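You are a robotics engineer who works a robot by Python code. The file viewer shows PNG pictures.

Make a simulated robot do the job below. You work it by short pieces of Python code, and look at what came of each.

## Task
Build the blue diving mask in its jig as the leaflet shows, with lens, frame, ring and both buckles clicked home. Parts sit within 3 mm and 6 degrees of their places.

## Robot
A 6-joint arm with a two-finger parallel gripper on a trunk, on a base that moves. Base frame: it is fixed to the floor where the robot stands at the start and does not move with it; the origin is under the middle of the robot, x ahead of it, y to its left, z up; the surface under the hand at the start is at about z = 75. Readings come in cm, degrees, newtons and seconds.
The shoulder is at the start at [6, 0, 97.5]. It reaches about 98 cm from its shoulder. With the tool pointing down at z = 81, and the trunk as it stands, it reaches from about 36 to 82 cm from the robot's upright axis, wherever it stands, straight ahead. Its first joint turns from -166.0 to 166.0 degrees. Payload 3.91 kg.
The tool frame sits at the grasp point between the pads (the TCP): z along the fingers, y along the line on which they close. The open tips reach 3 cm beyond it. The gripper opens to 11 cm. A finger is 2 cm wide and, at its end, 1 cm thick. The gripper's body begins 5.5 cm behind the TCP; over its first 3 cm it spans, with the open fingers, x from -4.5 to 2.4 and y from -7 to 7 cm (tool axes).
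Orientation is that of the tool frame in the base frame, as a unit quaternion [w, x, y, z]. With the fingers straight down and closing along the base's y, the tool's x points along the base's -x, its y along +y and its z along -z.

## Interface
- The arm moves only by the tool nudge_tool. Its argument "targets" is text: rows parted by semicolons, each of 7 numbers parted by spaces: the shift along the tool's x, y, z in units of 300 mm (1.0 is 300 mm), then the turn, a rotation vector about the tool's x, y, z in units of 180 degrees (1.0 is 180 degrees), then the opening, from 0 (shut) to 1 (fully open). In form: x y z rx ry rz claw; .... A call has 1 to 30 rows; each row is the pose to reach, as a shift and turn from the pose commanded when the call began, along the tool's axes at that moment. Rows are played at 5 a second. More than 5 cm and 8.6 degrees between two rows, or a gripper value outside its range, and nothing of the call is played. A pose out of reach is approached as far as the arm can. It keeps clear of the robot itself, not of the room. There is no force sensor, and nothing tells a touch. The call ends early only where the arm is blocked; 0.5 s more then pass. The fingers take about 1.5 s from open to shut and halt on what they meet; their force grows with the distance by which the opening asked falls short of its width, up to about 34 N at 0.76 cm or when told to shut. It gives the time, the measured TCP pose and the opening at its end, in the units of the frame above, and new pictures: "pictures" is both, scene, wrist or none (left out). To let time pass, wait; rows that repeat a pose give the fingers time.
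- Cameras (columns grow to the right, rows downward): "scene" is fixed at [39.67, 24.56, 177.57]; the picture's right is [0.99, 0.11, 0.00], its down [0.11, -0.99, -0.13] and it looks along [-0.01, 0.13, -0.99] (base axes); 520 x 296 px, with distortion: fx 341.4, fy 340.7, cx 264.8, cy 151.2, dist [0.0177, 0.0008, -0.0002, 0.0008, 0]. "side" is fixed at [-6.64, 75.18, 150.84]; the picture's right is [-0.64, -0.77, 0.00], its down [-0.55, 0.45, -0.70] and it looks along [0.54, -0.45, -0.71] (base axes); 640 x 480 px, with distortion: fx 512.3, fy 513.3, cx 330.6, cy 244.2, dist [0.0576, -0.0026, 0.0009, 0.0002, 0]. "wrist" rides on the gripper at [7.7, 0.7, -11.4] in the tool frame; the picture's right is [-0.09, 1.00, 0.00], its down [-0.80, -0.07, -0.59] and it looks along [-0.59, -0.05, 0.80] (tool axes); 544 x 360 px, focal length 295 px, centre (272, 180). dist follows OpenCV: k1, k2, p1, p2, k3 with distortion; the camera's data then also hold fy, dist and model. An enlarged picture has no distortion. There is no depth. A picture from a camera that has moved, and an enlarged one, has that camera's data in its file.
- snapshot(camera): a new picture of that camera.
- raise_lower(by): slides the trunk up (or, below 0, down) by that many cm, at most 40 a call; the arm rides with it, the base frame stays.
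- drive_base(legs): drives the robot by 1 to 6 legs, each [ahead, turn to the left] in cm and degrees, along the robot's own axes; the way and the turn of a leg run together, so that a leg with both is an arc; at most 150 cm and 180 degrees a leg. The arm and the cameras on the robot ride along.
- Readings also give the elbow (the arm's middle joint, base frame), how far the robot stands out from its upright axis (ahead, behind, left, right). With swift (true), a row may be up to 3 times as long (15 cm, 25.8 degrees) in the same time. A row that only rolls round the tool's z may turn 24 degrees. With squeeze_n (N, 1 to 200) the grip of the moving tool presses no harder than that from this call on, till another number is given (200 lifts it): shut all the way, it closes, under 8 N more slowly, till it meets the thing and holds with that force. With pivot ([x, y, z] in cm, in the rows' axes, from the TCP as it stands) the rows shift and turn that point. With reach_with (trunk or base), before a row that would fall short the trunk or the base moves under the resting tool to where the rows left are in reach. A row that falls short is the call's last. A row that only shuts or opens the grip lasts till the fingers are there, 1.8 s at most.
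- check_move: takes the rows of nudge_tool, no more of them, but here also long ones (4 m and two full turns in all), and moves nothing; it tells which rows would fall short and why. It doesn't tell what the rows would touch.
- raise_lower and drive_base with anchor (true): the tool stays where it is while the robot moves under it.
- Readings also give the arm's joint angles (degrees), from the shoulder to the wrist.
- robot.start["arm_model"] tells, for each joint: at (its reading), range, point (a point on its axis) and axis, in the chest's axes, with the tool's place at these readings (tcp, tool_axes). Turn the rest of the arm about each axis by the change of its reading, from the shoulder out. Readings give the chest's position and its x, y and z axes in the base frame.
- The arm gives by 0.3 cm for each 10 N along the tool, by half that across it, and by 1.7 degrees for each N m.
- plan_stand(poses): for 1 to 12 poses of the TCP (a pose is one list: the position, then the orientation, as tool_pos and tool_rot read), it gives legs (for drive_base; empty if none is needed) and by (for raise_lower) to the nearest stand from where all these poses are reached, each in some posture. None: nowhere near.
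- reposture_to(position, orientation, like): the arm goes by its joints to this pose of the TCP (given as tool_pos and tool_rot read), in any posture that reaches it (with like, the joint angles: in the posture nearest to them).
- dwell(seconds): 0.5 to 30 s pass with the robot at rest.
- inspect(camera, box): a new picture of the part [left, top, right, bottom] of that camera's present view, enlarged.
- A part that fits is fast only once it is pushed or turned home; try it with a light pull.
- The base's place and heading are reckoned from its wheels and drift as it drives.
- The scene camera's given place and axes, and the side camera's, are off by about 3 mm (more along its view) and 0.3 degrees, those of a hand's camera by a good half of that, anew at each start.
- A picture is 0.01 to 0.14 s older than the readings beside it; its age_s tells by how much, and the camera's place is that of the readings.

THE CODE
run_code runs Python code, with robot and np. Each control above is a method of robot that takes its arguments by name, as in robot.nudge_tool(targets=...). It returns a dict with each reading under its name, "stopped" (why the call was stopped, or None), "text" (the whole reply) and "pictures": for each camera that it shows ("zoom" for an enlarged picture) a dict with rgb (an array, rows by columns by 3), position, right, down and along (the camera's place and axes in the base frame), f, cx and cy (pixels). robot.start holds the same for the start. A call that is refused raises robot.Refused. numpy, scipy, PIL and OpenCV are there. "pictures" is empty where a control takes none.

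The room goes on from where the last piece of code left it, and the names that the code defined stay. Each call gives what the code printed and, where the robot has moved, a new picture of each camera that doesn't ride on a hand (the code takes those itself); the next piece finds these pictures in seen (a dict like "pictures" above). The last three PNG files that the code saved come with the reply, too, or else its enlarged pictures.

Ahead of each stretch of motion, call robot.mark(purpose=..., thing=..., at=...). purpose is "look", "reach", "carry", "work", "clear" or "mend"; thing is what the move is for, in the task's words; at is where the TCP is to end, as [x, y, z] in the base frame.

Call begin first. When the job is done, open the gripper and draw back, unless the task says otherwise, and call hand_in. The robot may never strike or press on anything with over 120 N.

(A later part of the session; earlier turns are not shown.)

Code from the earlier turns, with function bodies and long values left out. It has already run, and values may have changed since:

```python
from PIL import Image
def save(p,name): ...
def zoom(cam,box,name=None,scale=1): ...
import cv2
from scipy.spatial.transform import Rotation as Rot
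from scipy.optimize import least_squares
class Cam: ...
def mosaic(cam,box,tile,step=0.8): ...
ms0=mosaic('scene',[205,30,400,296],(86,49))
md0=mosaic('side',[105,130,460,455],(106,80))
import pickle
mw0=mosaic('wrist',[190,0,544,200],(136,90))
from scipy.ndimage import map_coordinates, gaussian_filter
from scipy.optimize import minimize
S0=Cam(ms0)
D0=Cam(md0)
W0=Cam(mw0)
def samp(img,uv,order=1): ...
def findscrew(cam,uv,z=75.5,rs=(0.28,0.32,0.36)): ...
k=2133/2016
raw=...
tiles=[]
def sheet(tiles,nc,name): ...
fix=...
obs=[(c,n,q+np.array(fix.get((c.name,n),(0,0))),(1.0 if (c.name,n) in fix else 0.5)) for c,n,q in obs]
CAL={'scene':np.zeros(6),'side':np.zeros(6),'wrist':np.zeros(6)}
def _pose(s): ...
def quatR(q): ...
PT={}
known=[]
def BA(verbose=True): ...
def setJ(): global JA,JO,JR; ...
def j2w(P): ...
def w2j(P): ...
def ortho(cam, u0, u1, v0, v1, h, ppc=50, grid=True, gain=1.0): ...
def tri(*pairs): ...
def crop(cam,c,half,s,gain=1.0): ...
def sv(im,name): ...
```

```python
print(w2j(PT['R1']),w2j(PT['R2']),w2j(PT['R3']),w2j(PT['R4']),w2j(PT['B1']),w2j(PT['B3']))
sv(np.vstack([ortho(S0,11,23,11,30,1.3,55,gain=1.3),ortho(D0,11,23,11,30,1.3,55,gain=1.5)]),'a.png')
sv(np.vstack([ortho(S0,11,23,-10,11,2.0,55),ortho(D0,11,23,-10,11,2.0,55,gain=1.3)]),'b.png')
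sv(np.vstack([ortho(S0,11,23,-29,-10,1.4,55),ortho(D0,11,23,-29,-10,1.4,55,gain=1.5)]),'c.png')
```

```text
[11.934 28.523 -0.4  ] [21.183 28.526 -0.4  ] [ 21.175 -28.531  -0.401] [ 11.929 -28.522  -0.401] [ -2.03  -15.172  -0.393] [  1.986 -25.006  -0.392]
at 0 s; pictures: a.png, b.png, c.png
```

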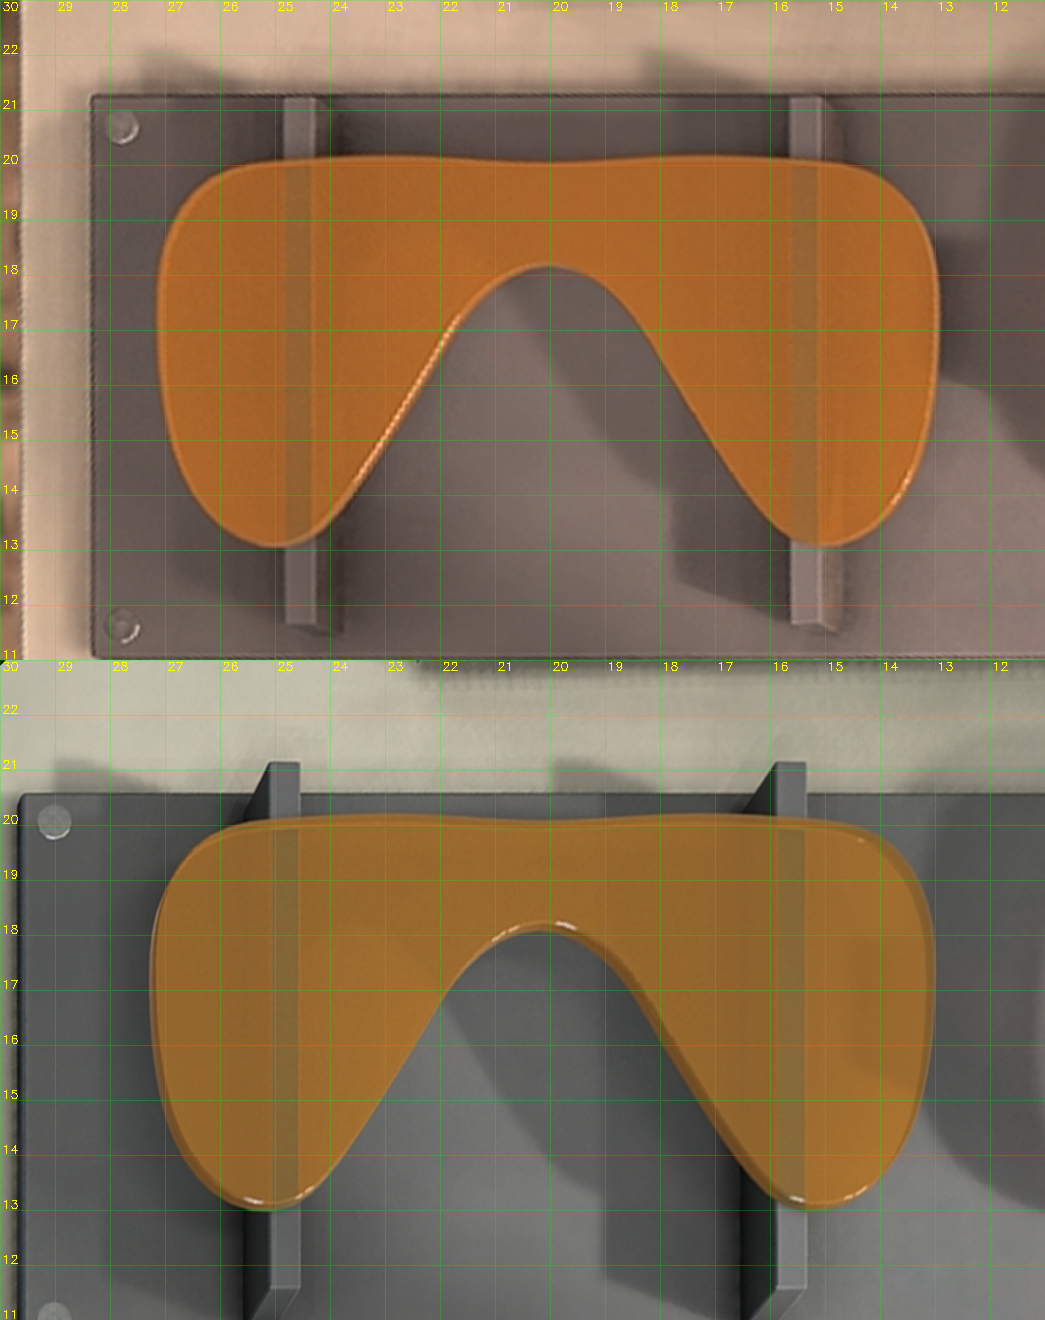

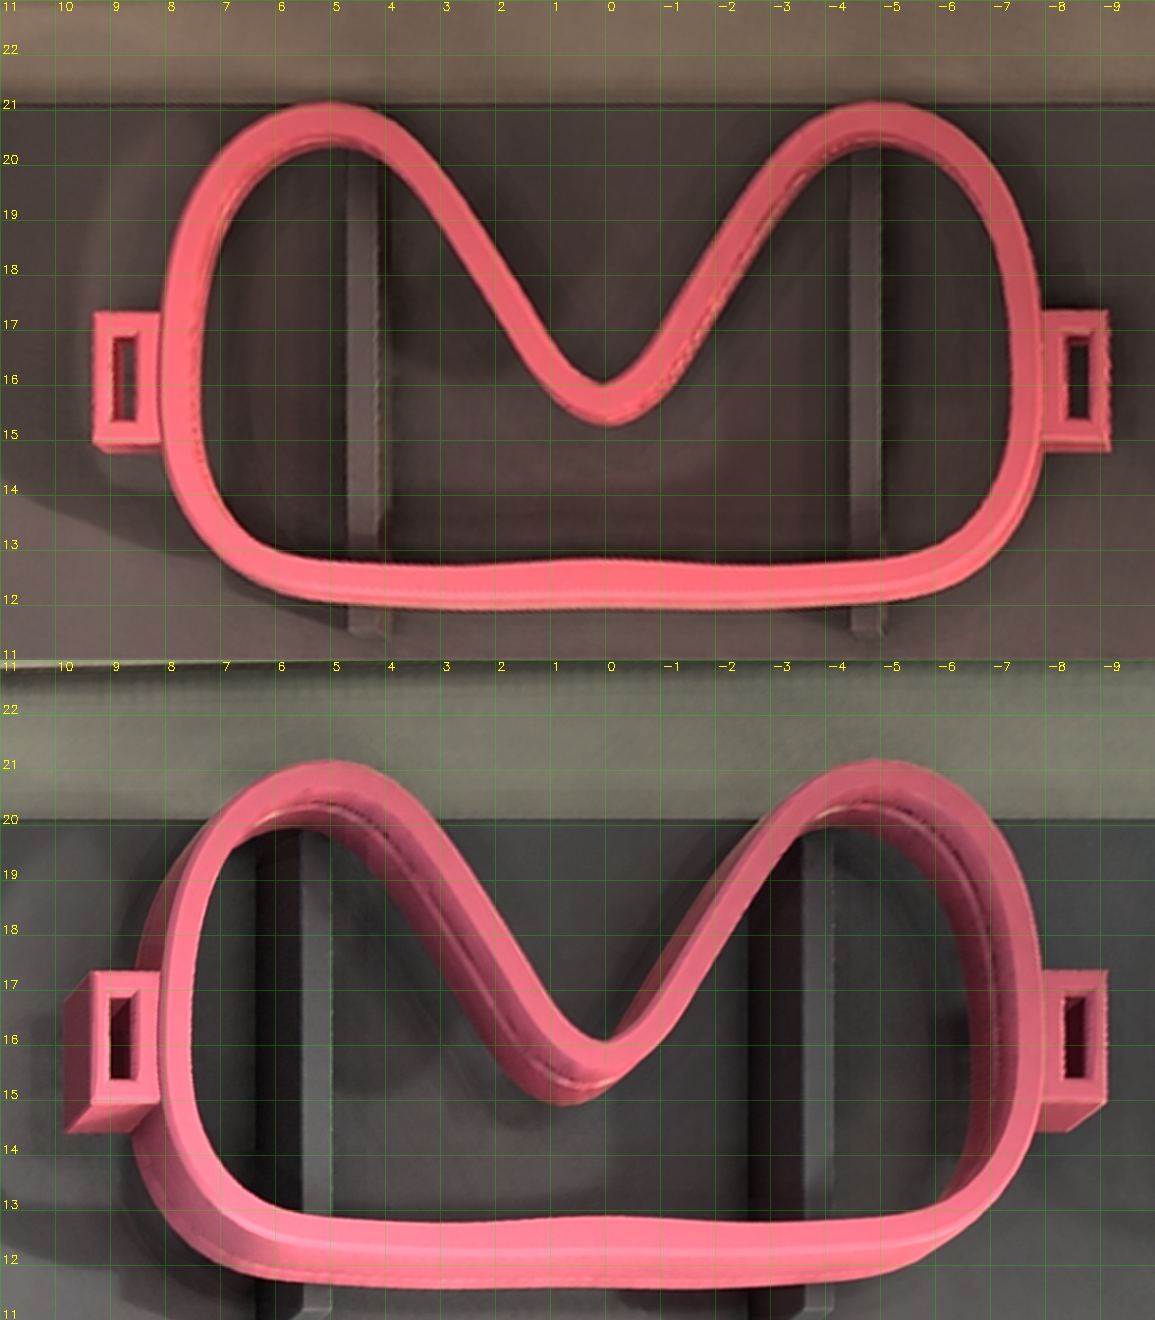

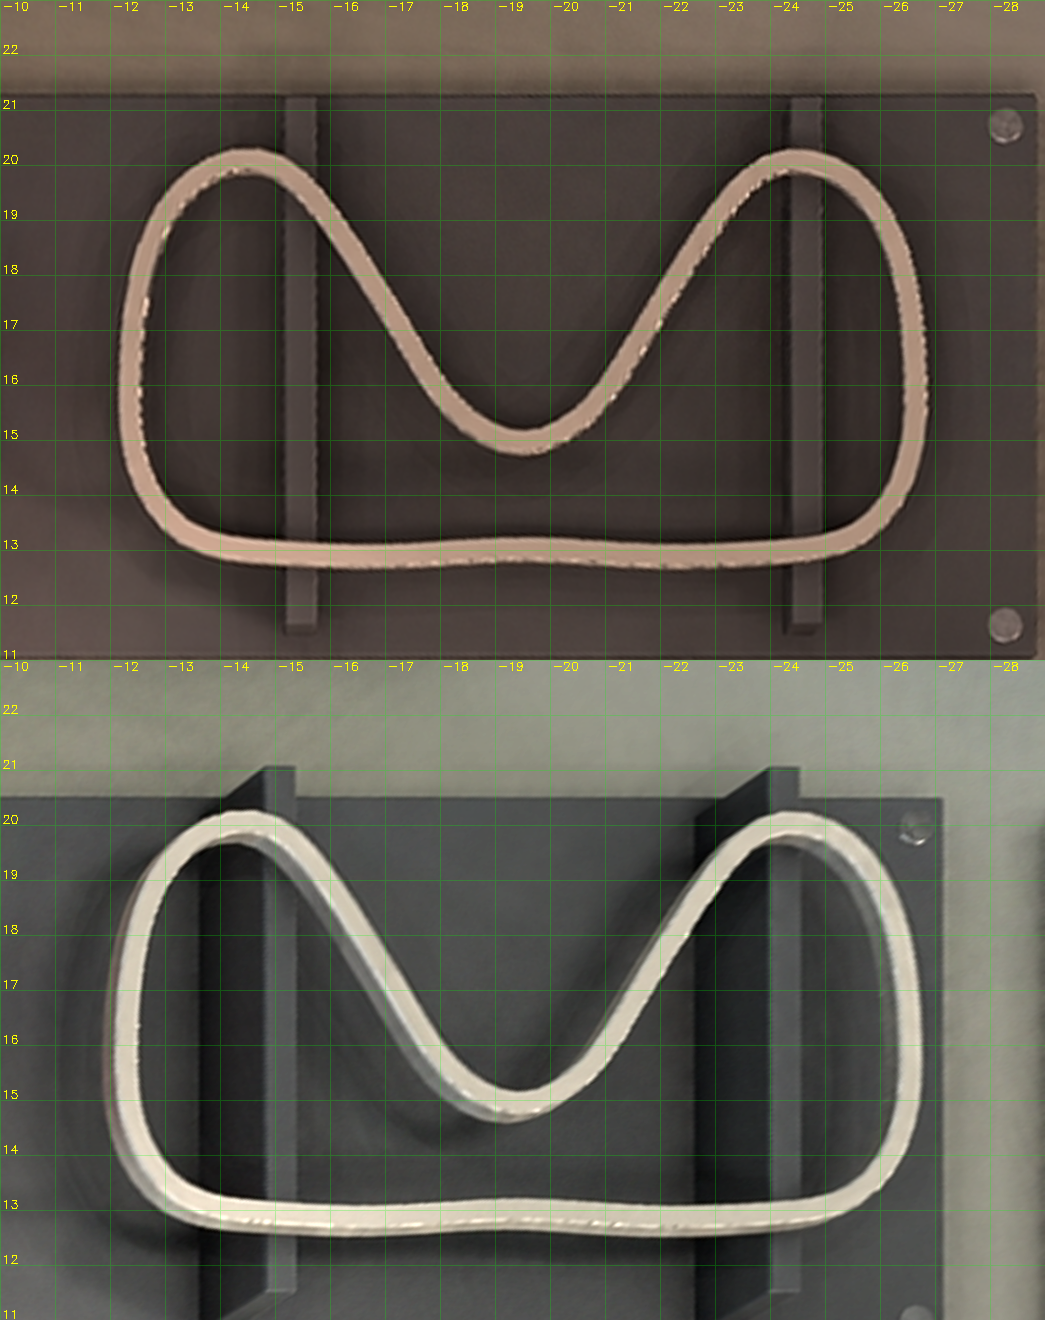

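```python
from scipy.ndimage import gaussian_filter1d
ppc=100
im=ortho(S0,11,23,11,30,1.2,ppc,grid=False).astype(float)
m=gaussian_filter(im[...,0]-im[...,2],1.5)
cs,_=cv2.findContours((m>75).astype(np.uint8),cv2.RETR_EXTERNAL,cv2.CHAIN_APPROX_NONE)
c=max(cs,key=len)[:,0].astype(float)
c=np.stack([23-c[:,1]/ppc,30-c[:,0]/ppc],-1)
c=gaussian_filter1d(c,8,axis=0,mode='wrap')
print(c.min(0),c.max(0),(c.min(0)+c.max(0))/2,np.ptp(c,axis=0))
from scipy.spatial import cKDTree
def symres(x):
    R=np.array([[np.cos(x[1]),-np.sin(x[1])],[np.sin(x[1]),np.cos(x[1])]])
    q=(c-[16.6,x[0]])@R; return cKDTree(q).query(q*[1,-1])[0]
o=minimize(lambda x:(symres(x)**2).mean(),[20.05,0.001],method='Nelder-Mead'); print(o.x,np.degrees(o.x[1]),np.sqrt(o.fun))
x=o.x; R=np.array([[np.cos(x[1]),-np.sin(x[1])],[np.sin(x[1]),np.cos(x[1])]]); q=(c-[16.6,x[0]])@R
i=cKDTree(q*[1,-1]).query(q)[1]; q=(q+(q*[1,-1])[i])/2
q=gaussian_filter1d(q,8,axis=0,mode='wrap')
uc=(q[:,0].max()+q[:,0].min())/2; q[:,0]-=uc; print('lens centre',16.6+uc,x[0])
s=np.r_[0,np.cumsum(np.linalg.norm(np.diff(np.vstack([q,q[:1]]),axis=0),axis=1))]
t=np.linspace(0,s[-1],240,endpoint=False)
C=np.stack([np.interp(t,s,np.r_[q[:,k],q[0,k]]) for k in range(2)],-1)
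T=gaussian_filter1d(np.roll(C,-1,0)-np.roll(C,1,0),1,axis=0,mode='wrap'); T/=np.linalg.norm(T,axis=1,keepdims=True)
N=np.stack([T[:,1],-T[:,0]],-1)
if N[C[:,0].argmax(),0]<0: N=-N
print(C.min(0),C.max(0), C[np.abs(C[:,1])<1.1])
def curve(off,h=0): return np.c_[C+N*off,np.full(len(C),h)]
def place(P,pose): # pose: u,v,h, roll about u, pitch about v, yaw (deg) in jig frame
    return P@Rot.from_euler('xyz',pose[3:6],degrees=True).as_matrix().T+np.array(pose[:3])
def overlay(cam,curves,center,half,s,gain=1.0,dots=True):
    im,M=crop(cam,center,half,s,gain)
    cols=[(255,0,0),(0,255,0),(255,255,0),(255,0,255),(0,255,255),(255,255,255)]
    for k_,P in enumerate(curves):
        uv=cam.proj(j2w(P))@M[:,:2].T+M[:,2]
        if dots:
            for p in uv: cv2.circle(im,(int(p[0]*16),int(p[1]*16)),14,cols[k_%6],-1,cv2.LINE_AA,4)
        else: cv2.polylines(im,[(uv*16).astype(np.int32)],False,cols[k_%6],1,cv2.LINE_AA,4)
    return im
ps=[1.2,21.4,3.95,0,-4,0]
cv_=[place(curve(-0.4),ps),place(curve(0.2),ps)]
sv(overlay(S0,cv_,S0.proj(j2w([1,21.4,3])),(125,170),4),'a.png')
sv(overlay(D0,cv_,D0.proj(j2w([1,21.4,2.5])),(290,320),2,1.3),'b.png')
```

```text
[13.127 12.995] [20.17 27.17] [16.648 20.082] [ 7.043 14.175]
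[20.321  0.007] 0.40888805909350434 0.7506796363022566
lens centre 16.670335446085062 20.320651246711115
[-3.495 -7.087] [3.498 7.086] [[ 1.18   0.949]
 [ 1.309  0.75 ]
 [ 1.412  0.537]
 [ 1.483  0.311]
 [ 1.52   0.078]
 [ 1.515 -0.159]
 [ 1.468 -0.391]
 [ 1.387 -0.613]
 [ 1.273 -0.821]
 [ 1.136 -1.014]
 [ 3.415 -0.942]
 [ 3.403 -0.705]
 [ 3.394 -0.469]
 [ 3.386 -0.232]
 [ 3.388  0.005]
 [ 3.386  0.242]
 [ 3.395  0.479]
 [ 3.404  0.715]
 [ 3.416  0.952]]
at 0 s; pictures: a.png, b.png
```

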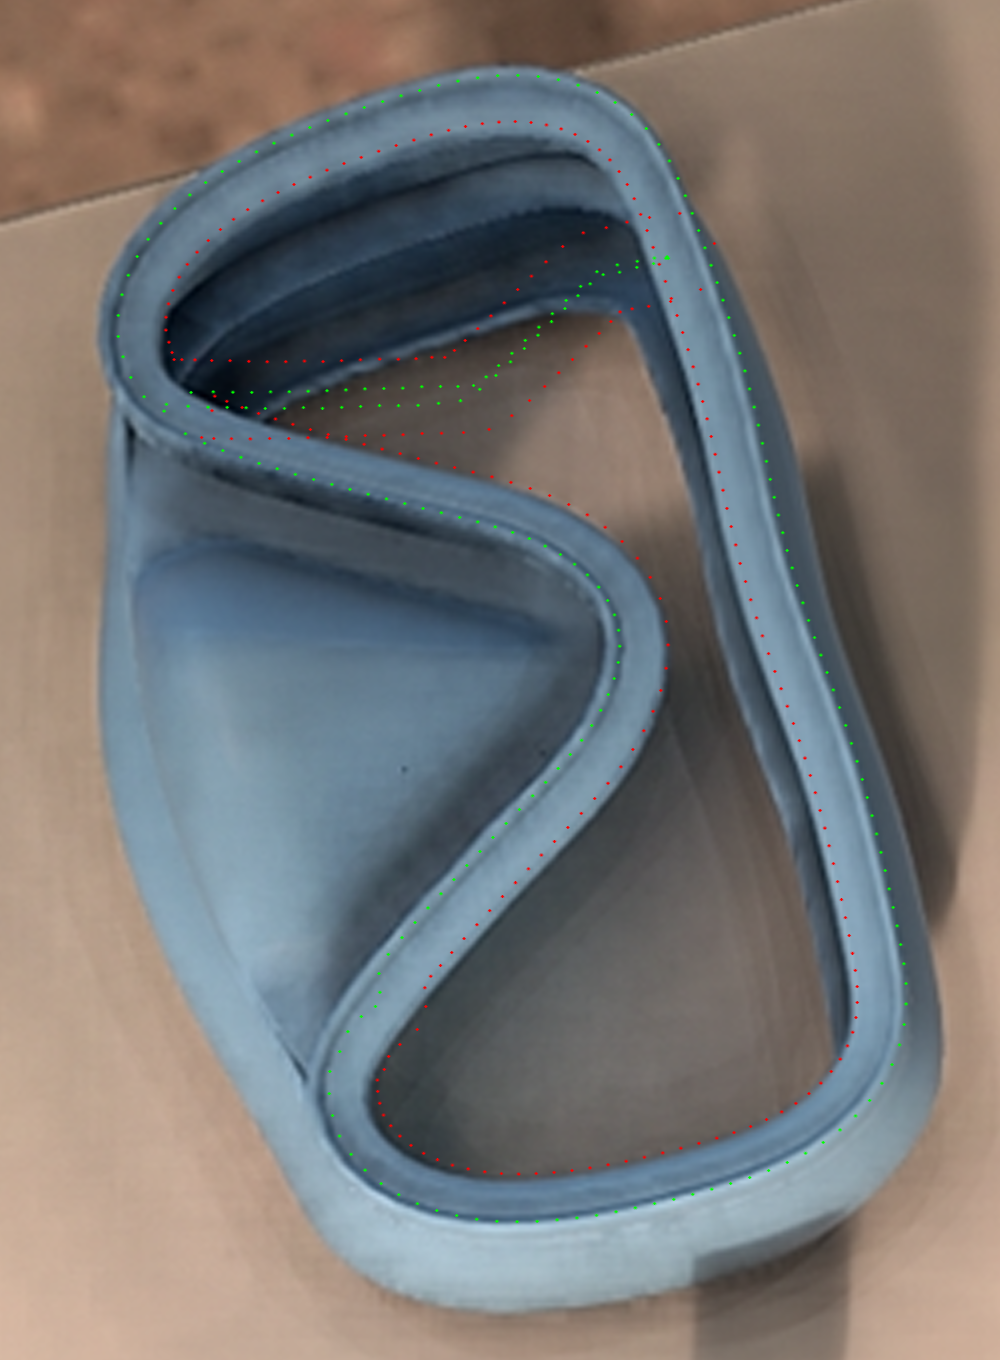

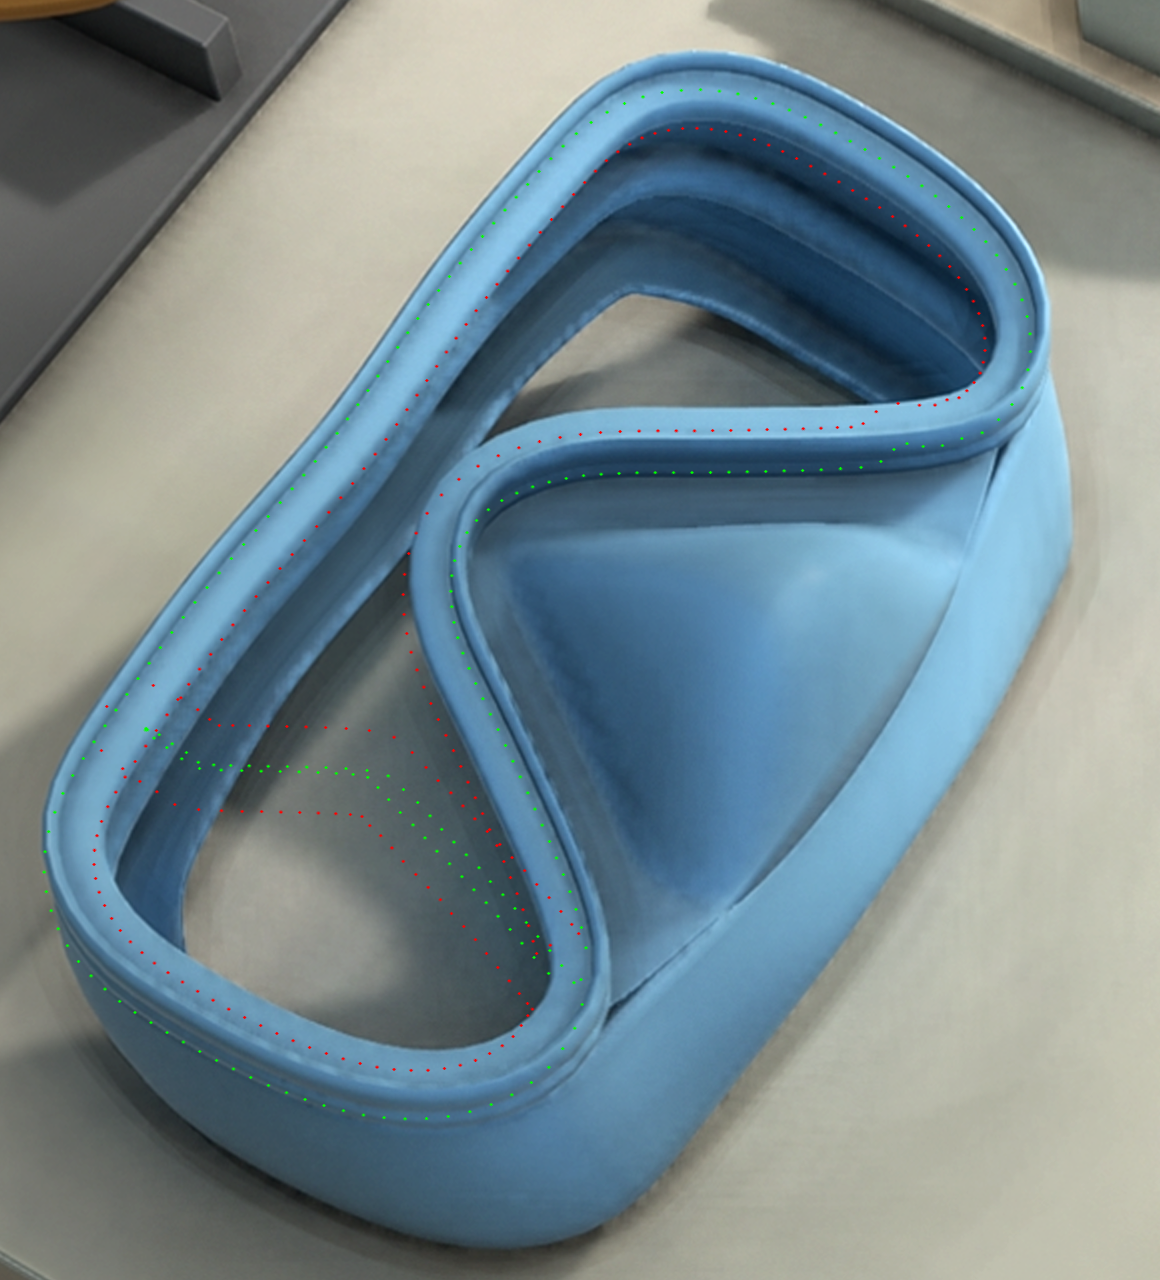

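```python
mk=cv2.morphologyEx((m>70).astype(np.uint8),cv2.MORPH_CLOSE,cv2.getStructuringElement(cv2.MORPH_ELLIPSE,(91,91)))
cs,_=cv2.findContours(mk,cv2.RETR_EXTERNAL,cv2.CHAIN_APPROX_NONE)
c=max(cs,key=len)[:,0].astype(float)
c=np.stack([23-c[:,1]/ppc,30-c[:,0]/ppc],-1)
c=gaussian_filter1d(c,8,axis=0,mode='wrap')
o=minimize(lambda x:(symres(x)**2).mean(),[20.05,0.001],method='Nelder-Mead'); print(o.x,np.degrees(o.x[1]),np.sqrt(o.fun))
x=o.x; R=np.array([[np.cos(x[1]),-np.sin(x[1])],[np.sin(x[1]),np.cos(x[1])]]); q=(c-[16.6,x[0]])@R
i=cKDTree(q*[1,-1]).query(q)[1]; q=(q+(q*[1,-1])[i])/2
q=gaussian_filter1d(q,10,axis=0,mode='wrap')
uc=(q[:,0].max()+q[:,0].min())/2; q[:,0]-=uc; print('lens centre',16.6+uc,x[0])
s=np.r_[0,np.cumsum(np.linalg.norm(np.diff(np.vstack([q,q[:1]]),axis=0),axis=1))]
t=np.linspace(0,s[-1],240,endpoint=False)
C=np.stack([np.interp(t,s,np.r_[q[:,k],q[0,k]]) for k in range(2)],-1)
T=gaussian_filter1d(np.roll(C,-1,0)-np.roll(C,1,0),1,axis=0,mode='wrap'); T/=np.linalg.norm(T,axis=1,keepdims=True)
N=np.stack([T[:,1],-T[:,0]],-1)
if N[C[:,0].argmax(),0]<0: N=-N
print(C.min(0),C.max(0), C[np.abs(C[:,1])<1.1])
def unroll(cam,pose,offs=(-1.0,1.0),h=0,n=120,up=4):
    tt=np.arange(len(C)*up)/up
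    Cc=np.stack([np.interp(tt,np.arange(len(C)+1),np.r_[C[:,k],C[0,k]]) for k in range(2)],-1)
    Nn=np.stack([np.interp(tt,np.arange(len(C)+1),np.r_[N[:,k],N[0,k]]) for k in range(2)],-1)
    o=np.linspace(offs[1],offs[0],n)
    P=Cc[None]+Nn[None]*o[:,None,None]; P=np.concatenate([P,np.full(P.shape[:2]+(1,),h)],-1)
    uv=cam.proj(j2w(place(P,pose))).astype(np.float32)
    im=cv2.remap(cam.rgb,uv[...,0],uv[...,1],cv2.INTER_CUBIC)
    for a in np.arange(np.ceil(offs[0]*5)/5,offs[1]+1e-6,0.2):
        y=int(round((offs[1]-a)/(offs[1]-offs[0])*(n-1)))
        im[y,::12]=(255,255,0) if abs(a)>1e-6 else (255,0,0)
    return im
print(C[::20])
# photo-consistency fit of the skirt rim between both cameras
def gimg(cam):
    if not hasattr(cam,'g'): cam.g=gaussian_filter(cam.rgb.astype(np.float32).mean(2),0.8)
    return cam.g
ps=[1.15,21.3,4.3,0,-5,0]
cv_=[place(curve(-0.4),ps),place(curve(0.2),ps)]
sv(overlay(S0,cv_,S0.proj(j2w([1,21.4,3])),(125,170),3.5),'a.png')
sv(overlay(D0,cv_,D0.proj(j2w([1,21.4,2.5])),(290,320),1.8,1.3),'b.png')
```

```text
[20.068  0.001] 0.03595243782691136 0.02500478728582946
lens centre 16.653890756487865 20.06787862263618
[-3.525 -7.096] [3.525 7.097] [[ 1.122  1.048]
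 [ 1.233  0.906]
 [ 1.331  0.757]
 [ 1.415  0.599]
 [ 1.485  0.433]
 [ 1.532  0.261]
 [ 1.557  0.083]
 [ 1.556 -0.096]
 [ 1.53  -0.273]
 [ 1.481 -0.445]
 [ 1.41  -0.61 ]
 [ 1.325 -0.767]
 [ 1.225 -0.917]
 [ 1.114 -1.057]
 [ 3.444 -0.979]
 [ 3.434 -0.8  ]
 [ 3.424 -0.621]
 [ 3.418 -0.442]
 [ 3.414 -0.262]
 [ 3.41  -0.083]
 [ 3.41   0.096]
 [ 3.415  0.275]
 [ 3.418  0.454]
 [ 3.425  0.633]
 [ 3.434  0.812]
 [ 3.445  0.991]]
[[ 3.522  3.14 ]
 [ 2.73   6.522]
 [-0.727  7.026]
 [-3.514  5.19 ]
 [-1.217  2.685]
 [ 1.485  0.433]
 [-0.465 -2.22 ]
 [-3.324 -4.341]
 [-1.597 -6.87 ]
 [ 1.956 -6.936]
 [ 3.484 -4.023]
 [ 3.418 -0.442]]
at 0 s; pictures: a.png, b.png
```

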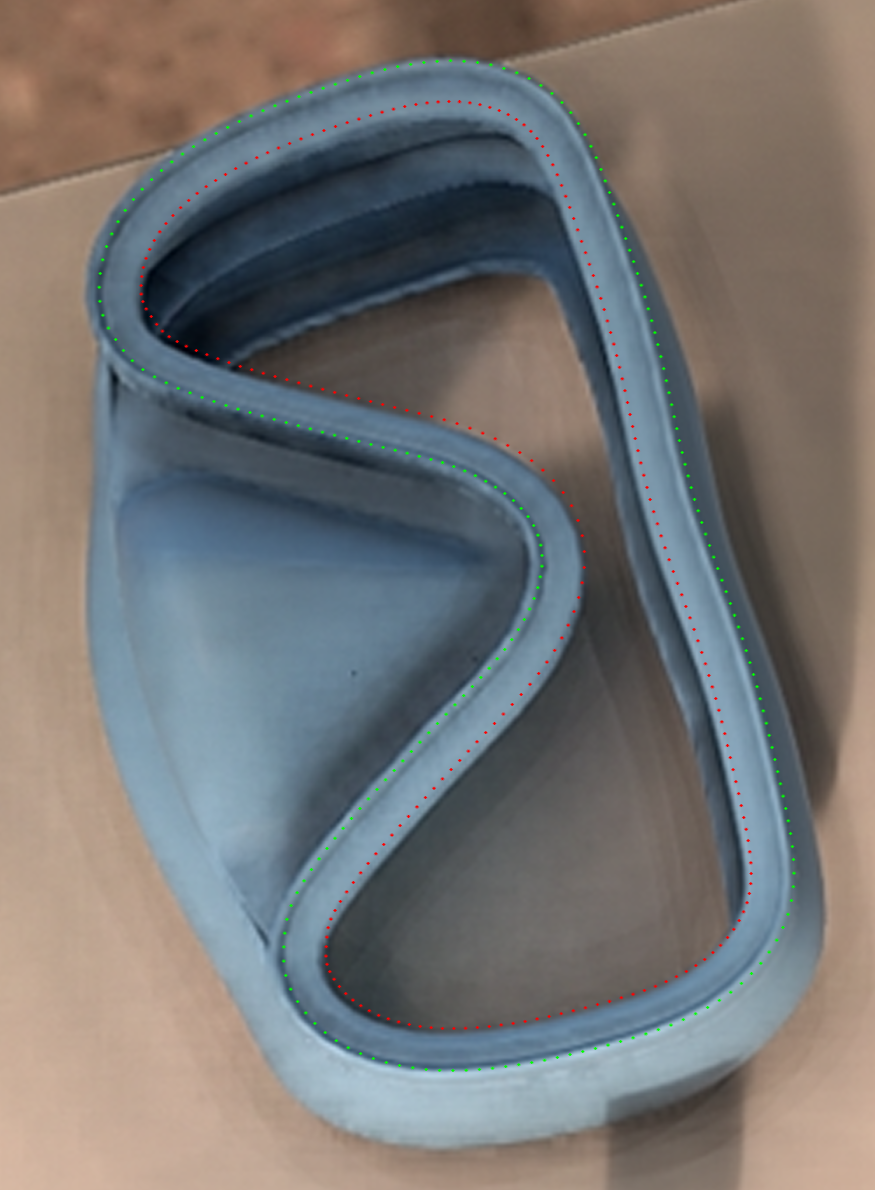

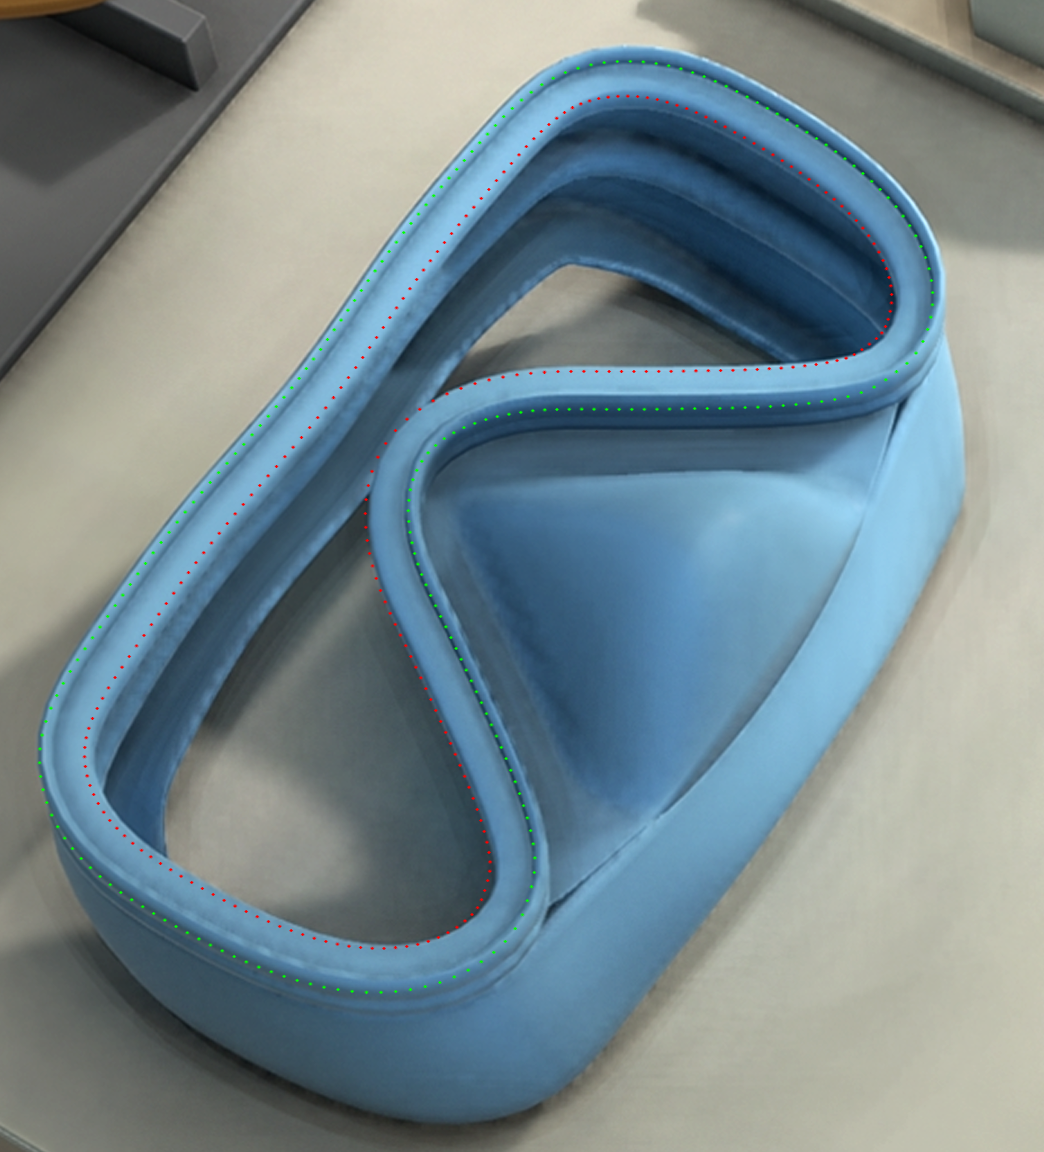

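```python
def edgepts(cam,P,Nw,rng,sign=0,mode='grad',chan=None):
    # P,Nw in jig frame; search along image normal within rng px
    uv=cam.proj(j2w(P)); 
    Tn=np.cross(Nw,[0,0,1.]); tv=cam.proj(j2w(P+0.05*Tn))-uv; tv/=np.linalg.norm(tv,axis=1,keepdims=True)
    n=np.stack([tv[:,1],-tv[:,0]],-1); nn=cam.proj(j2w(P+0.05*Nw))-uv; n*=np.sign((n*nn).sum(1))[:,None]
    s=np.arange(-rng-1,rng+1.01,0.25)
    if not hasattr(cam,'gc'): cam.gc=gaussian_filter(cam.rgb.astype(np.float32),(0.7,0.7,0))
    pr=0
    for a in (-3,-1.5,0,1.5,3): pr=pr+samp(cam.gc,uv[:,None]+n[:,None]*s[None,:,None]+a*tv[:,None])/5
    d=pr[:,8:]-pr[:,:-8]; s=s[4:-4]
    if chan is not None: g=d@np.array(chan,float)
    elif sign==0: g=np.linalg.norm(d,axis=-1)
    else: g=sign*d.sum(-1)/1.7
    i=g.argmax(1); ok=(i>0)&(i<len(s)-1)
    return uv+n*s[i][:,None],n,g.max(1)*ok
def facing(cam,P,Nw):
    d=w2j(cam.pose()[0])-P; return (d*Nw).sum(1)/d[:,2]   # tan of view angle along the outward normal
def fitcurves(items,pose,prm,free,iters=(6,4,3,2),prior=None,show=True):
    # items: (cam,key,selector(C,facing),kw); prm: key->[off,h]; free: list of pose idx and (key,idx)
    pose=np.array(pose,float); prm={k:list(v) for k,v in prm.items()}
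    def setx(x):
        for f,v in zip(free,x):
            if isinstance(f,int): pose[f]=v
            else: prm[f[0]][f[1]]=v
    x=np.array([pose[f] if isinstance(f,int) else prm[f[0]][f[1]] for f in free])
    for rng in iters:
        meas=[]
        for cam,key,sel,kw in items:
            P=place(curve(*prm[key]),pose); Nw=place(np.c_[N,0*N[:,0]],np.r_[0,0,0,pose[3:]])
            uv=cam.proj(j2w(P)); 
            ok=sel(C,facing(cam,P,Nw))&(uv[:,0]>8)&(uv[:,1]>8)&(uv[:,0]<cam.rgb.shape[1]-8)&(uv[:,1]<cam.rgb.shape[0]-8)
            if hasattr(cam,'mask'): ok&=samp(cam.mask.astype(np.float32),uv)>0.5
            idx=np.where(ok)[0]
            if len(idx)==0: continue
            kw=dict(kw); sc=kw.pop('sc',1); th=kw.pop('th',5)
            q,n,g=edgepts(cam,P[idx],Nw[idx],rng*sc,**kw); k_=g>th
            meas.append((cam,key,idx[k_],q[k_],n[k_],sc))
        def res(x):
            setx(x); return np.concatenate([((cam.proj(j2w(place(curve(*prm[key])[idx],pose)))-q)*n).sum(1)/sc for cam,key,idx,q,n,sc in meas])
        o=least_squares(res,x,loss='cauchy',f_scale=0.6); x=o.x; setx(x)
    if show:
        sd=np.sqrt(np.diag(np.linalg.pinv(o.jac.T@o.jac)))*np.median(np.abs(o.fun))*3
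        print('pose',pose,{k:np.round(v,3).tolist() for k,v in prm.items()},'n',[len(m[2]) for m in meas],'med',np.median(np.abs(o.fun)).round(2),'sd',sd)
    return pose,prm
brow=lambda C:(C[:,0]>2.2)
nose=lambda C:(C[:,0]<2.0)&(np.abs(C[:,1])<4.6)
items=[(D0,'lip',lambda C,f:(f<-0.15)&~nose(C)&(C[:,0]>-2.5),dict(chan=(1,0,-1),sc=1.5)),
       (S0,'lip',lambda C,f:(C[:,1]>5),dict(chan=(1,0,-1))),
       (D0,'in',lambda C,f:(f>0.25),dict(sign=1,sc=1.5)),
       (S0,'in',lambda C,f:(f>0.0),dict(sign=1))]
ps,pr=fitcurves(items,[1.12,21.25,4.4,0,-5,0],{'lip':[0.27,0.1],'in':[-0.42,0]},[0,1,2,3,4,5,('lip',0),('lip',1),('in',0)],iters=(6,5,4,3,2))
cv_=[place(curve(*pr['in']),ps),place(curve(*pr['lip']),ps)]
sv(overlay(S0,cv_,S0.proj(j2w([1,21.4,3])),(125,170),3.5),'a.png')
sv(overlay(D0,cv_,D0.proj(j2w([1,21.4,2.5])),(290,320),1.8,1.3),'b.png')
sv(np.vstack([unroll(S0,ps,(-1,1),0,200,6),unroll(D0,ps,(-1,1),0,200,6)]),'c.png')
```

```text
pose [ 1.065 21.203  4.296  0.097 -6.073  0.092] {'lip': [0.313, 0.149], 'in': [-0.427, 0.0]} n [102, 51, 73, 120] med 0.24 sd [0.008 0.004 0.029 0.099 0.24  0.063 0.02  0.056 0.008]
at 0 s; pictures: a.png, b.png, c.png
```

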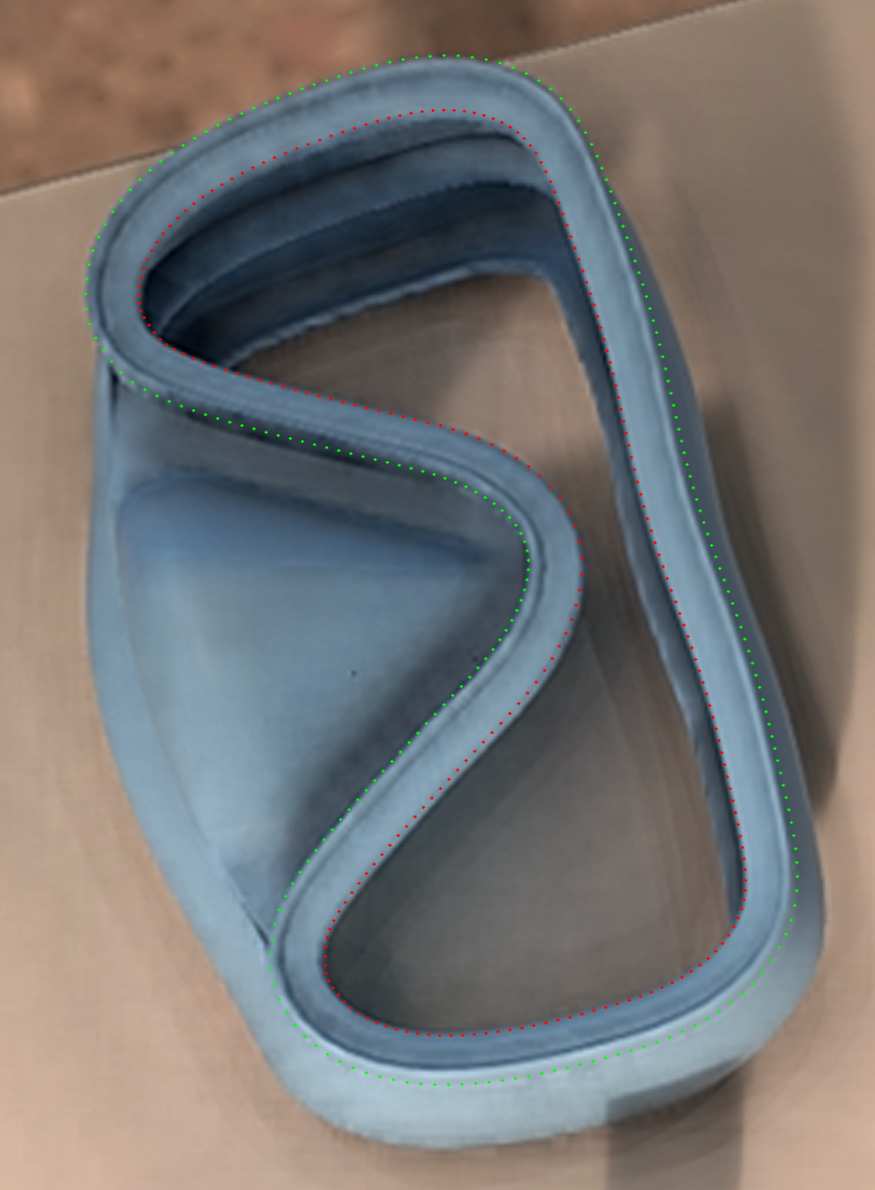

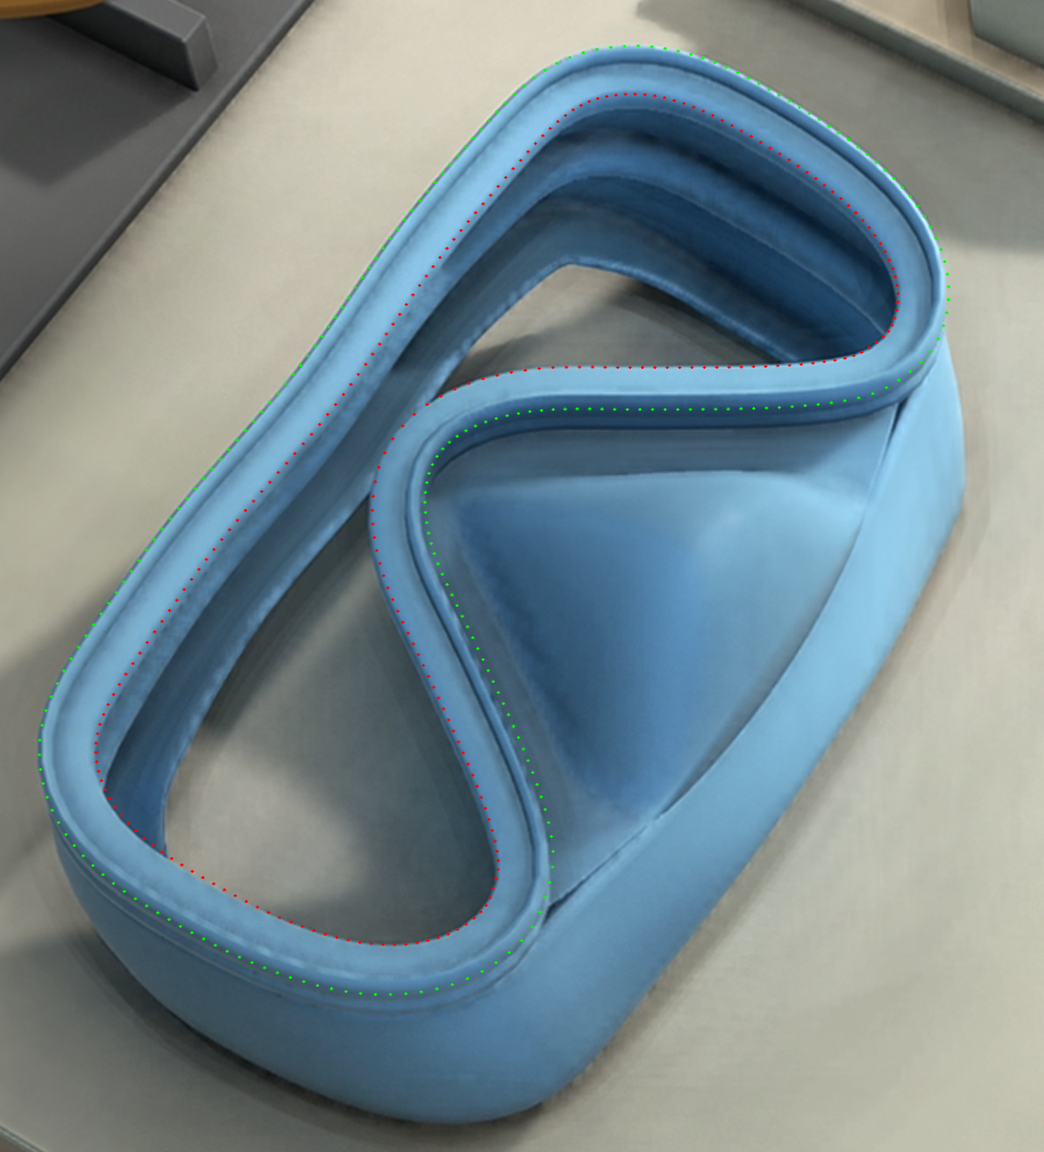

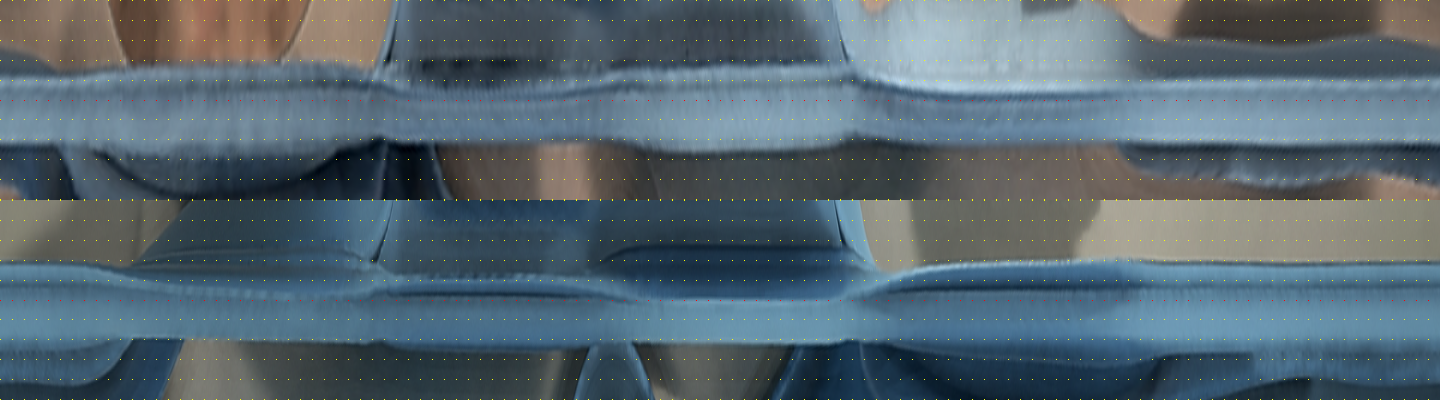

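```python
def toolR(yaw,tiltv=0,tiltu=0):
    # world orientation; yaw in jig frame: 0 -> tool y = -u (camera on the -v side), tool x = -v
    R0=np.array([[0,-1,0],[-1,0,0],[0,0,-1.]]).T   # columns x,y,z in jig frame
    return JR@Rot.from_euler('xy',[tiltu,tiltv],degrees=True).as_matrix()@Rot.from_euler('z',yaw,degrees=True).as_matrix()@R0
def Rq(R):
    q=Rot.from_matrix(R).as_quat(); return [q[3],q[0],q[1],q[2]]
print(np.linalg.det(toolR(0)))
poses=[list(j2w(p))+Rq(toolR(y)) for p,y in [((0.6,21.2,5),0),((19,20.07,4),0),((19,20.07,14),0),((14,0,4),-180),((14,-19.4,4),-180),((2,0,8),0),((0,-17,5),0),((0,-23,5),-180)]]
print(np.array(poses))
print(robot.plan_stand(poses=[[float(a) for a in p] for p in poses])['text'])
# table edge and robot outline
print(w2j(S0.atz(np.array([[38,200.],[393,1540.]]),74.85)))
sv(np.vstack([ortho(S0,-4,4,-27,-13,3.0,80),ortho(D0,-4,4,-27,-13,3.0,80)]),'a.png')
```

```text
1.0
[[32.004 59.295 80.534  0.     0.827 -0.562  0.   ]
 [49.528 65.019 79.534  0.     0.827 -0.562  0.   ]
 [49.528 65.019 89.534  0.     0.827 -0.562  0.   ]
 [52.268 44.518 79.534  0.     0.562  0.827  0.   ]
 [59.41  26.48  79.534  0.     0.562  0.827  0.   ]
 [41.111 40.1   83.534  0.     0.827 -0.562  0.   ]
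 [45.51  23.558 80.534  0.     0.827 -0.562  0.   ]
 [47.719 17.979 80.534  0.     0.562  0.827  0.   ]]
legs: [[0.0, 63.4], [16.77, 0.0], [0.0, -63.4]]
by: 0.0
[[ -9.922  30.387  -0.684]
 [-10.063 -38.929  -0.684]]
at 0 s; pictures: scene, side, a.png
```

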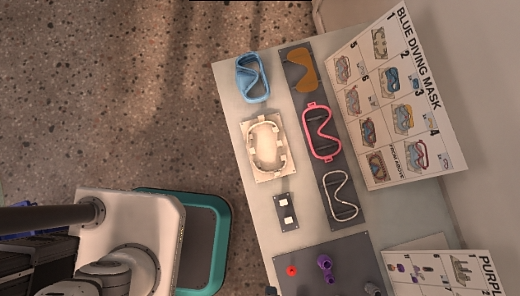

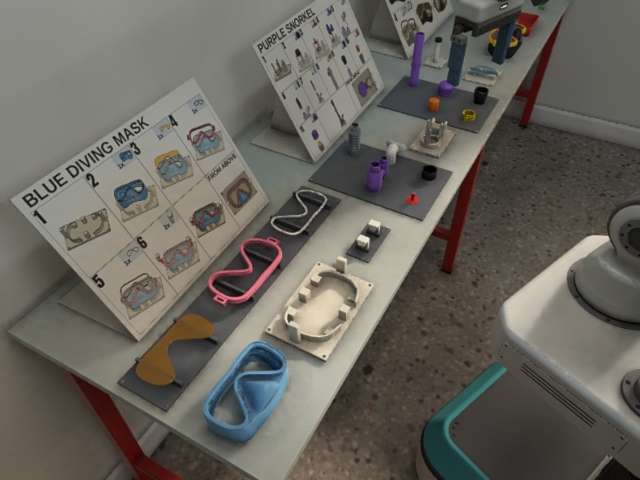

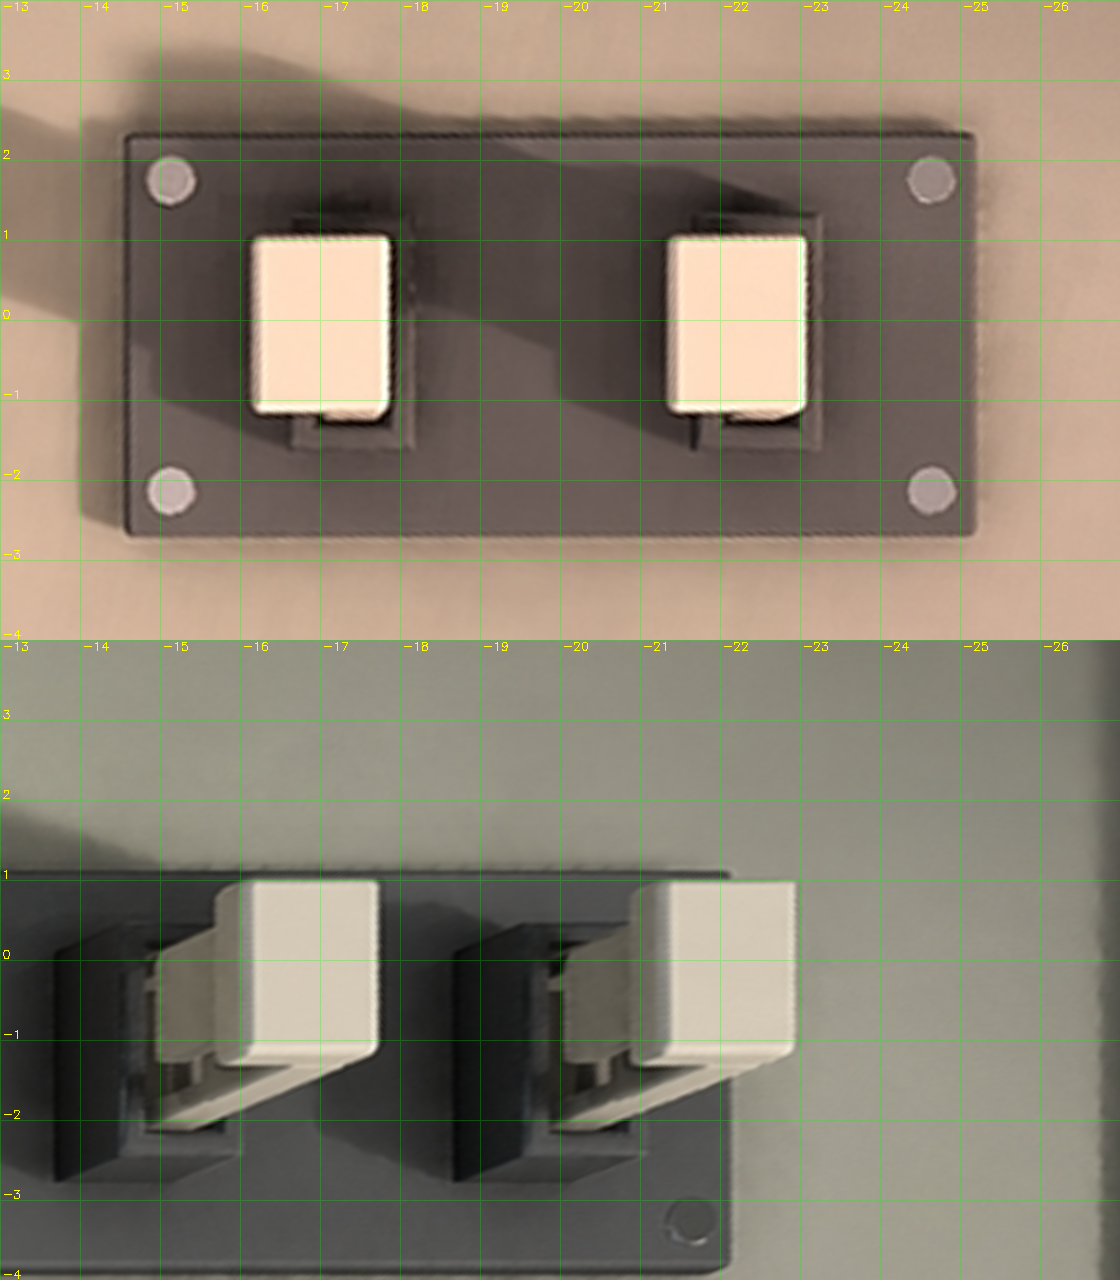

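```python
pickle.dump(dict(ms0=ms0,md0=md0,mw0=mw0,C=C,N=N),open('start.pkl','wb'))
robot.mark(purpose='reach',thing='blue mask skirt',at=[32.0,59.3,80.5])
r=robot.drive_base(legs=[[9,60]]); print(r['text']); last=r
mw1=mosaic('wrist',[60,0,544,215],(136,90)); save(mw1,'a.png')
```

```text
time: 3.5
tool_pos: [28.69, 41.57, 110.23]
tool_rot: [0.001, -0.504, 0.864, 0.0]
grip_width: 11.03
joint angles: [-1.3, -4.9, 0.0, 111.5, 0.0, 73.4, 1.3]
elbow: [11.32, 9.47, 137.71]
trunk travel left (down, up): [-40.0, 21.0]
robot x, y, heading: [8.33, 4.0, 60.5]
stands out: [47.4, 26.0, 27.7, 26.3]
chest position: [8.27, 3.78, 97.53]
chest axes: [[0.4924, 0.8704, 0.0001], [-0.8704, 0.4924, -0.0001], [-0.0001, 0.0, 1.0]]
at 4 s; pictures: scene, side, a.png
```

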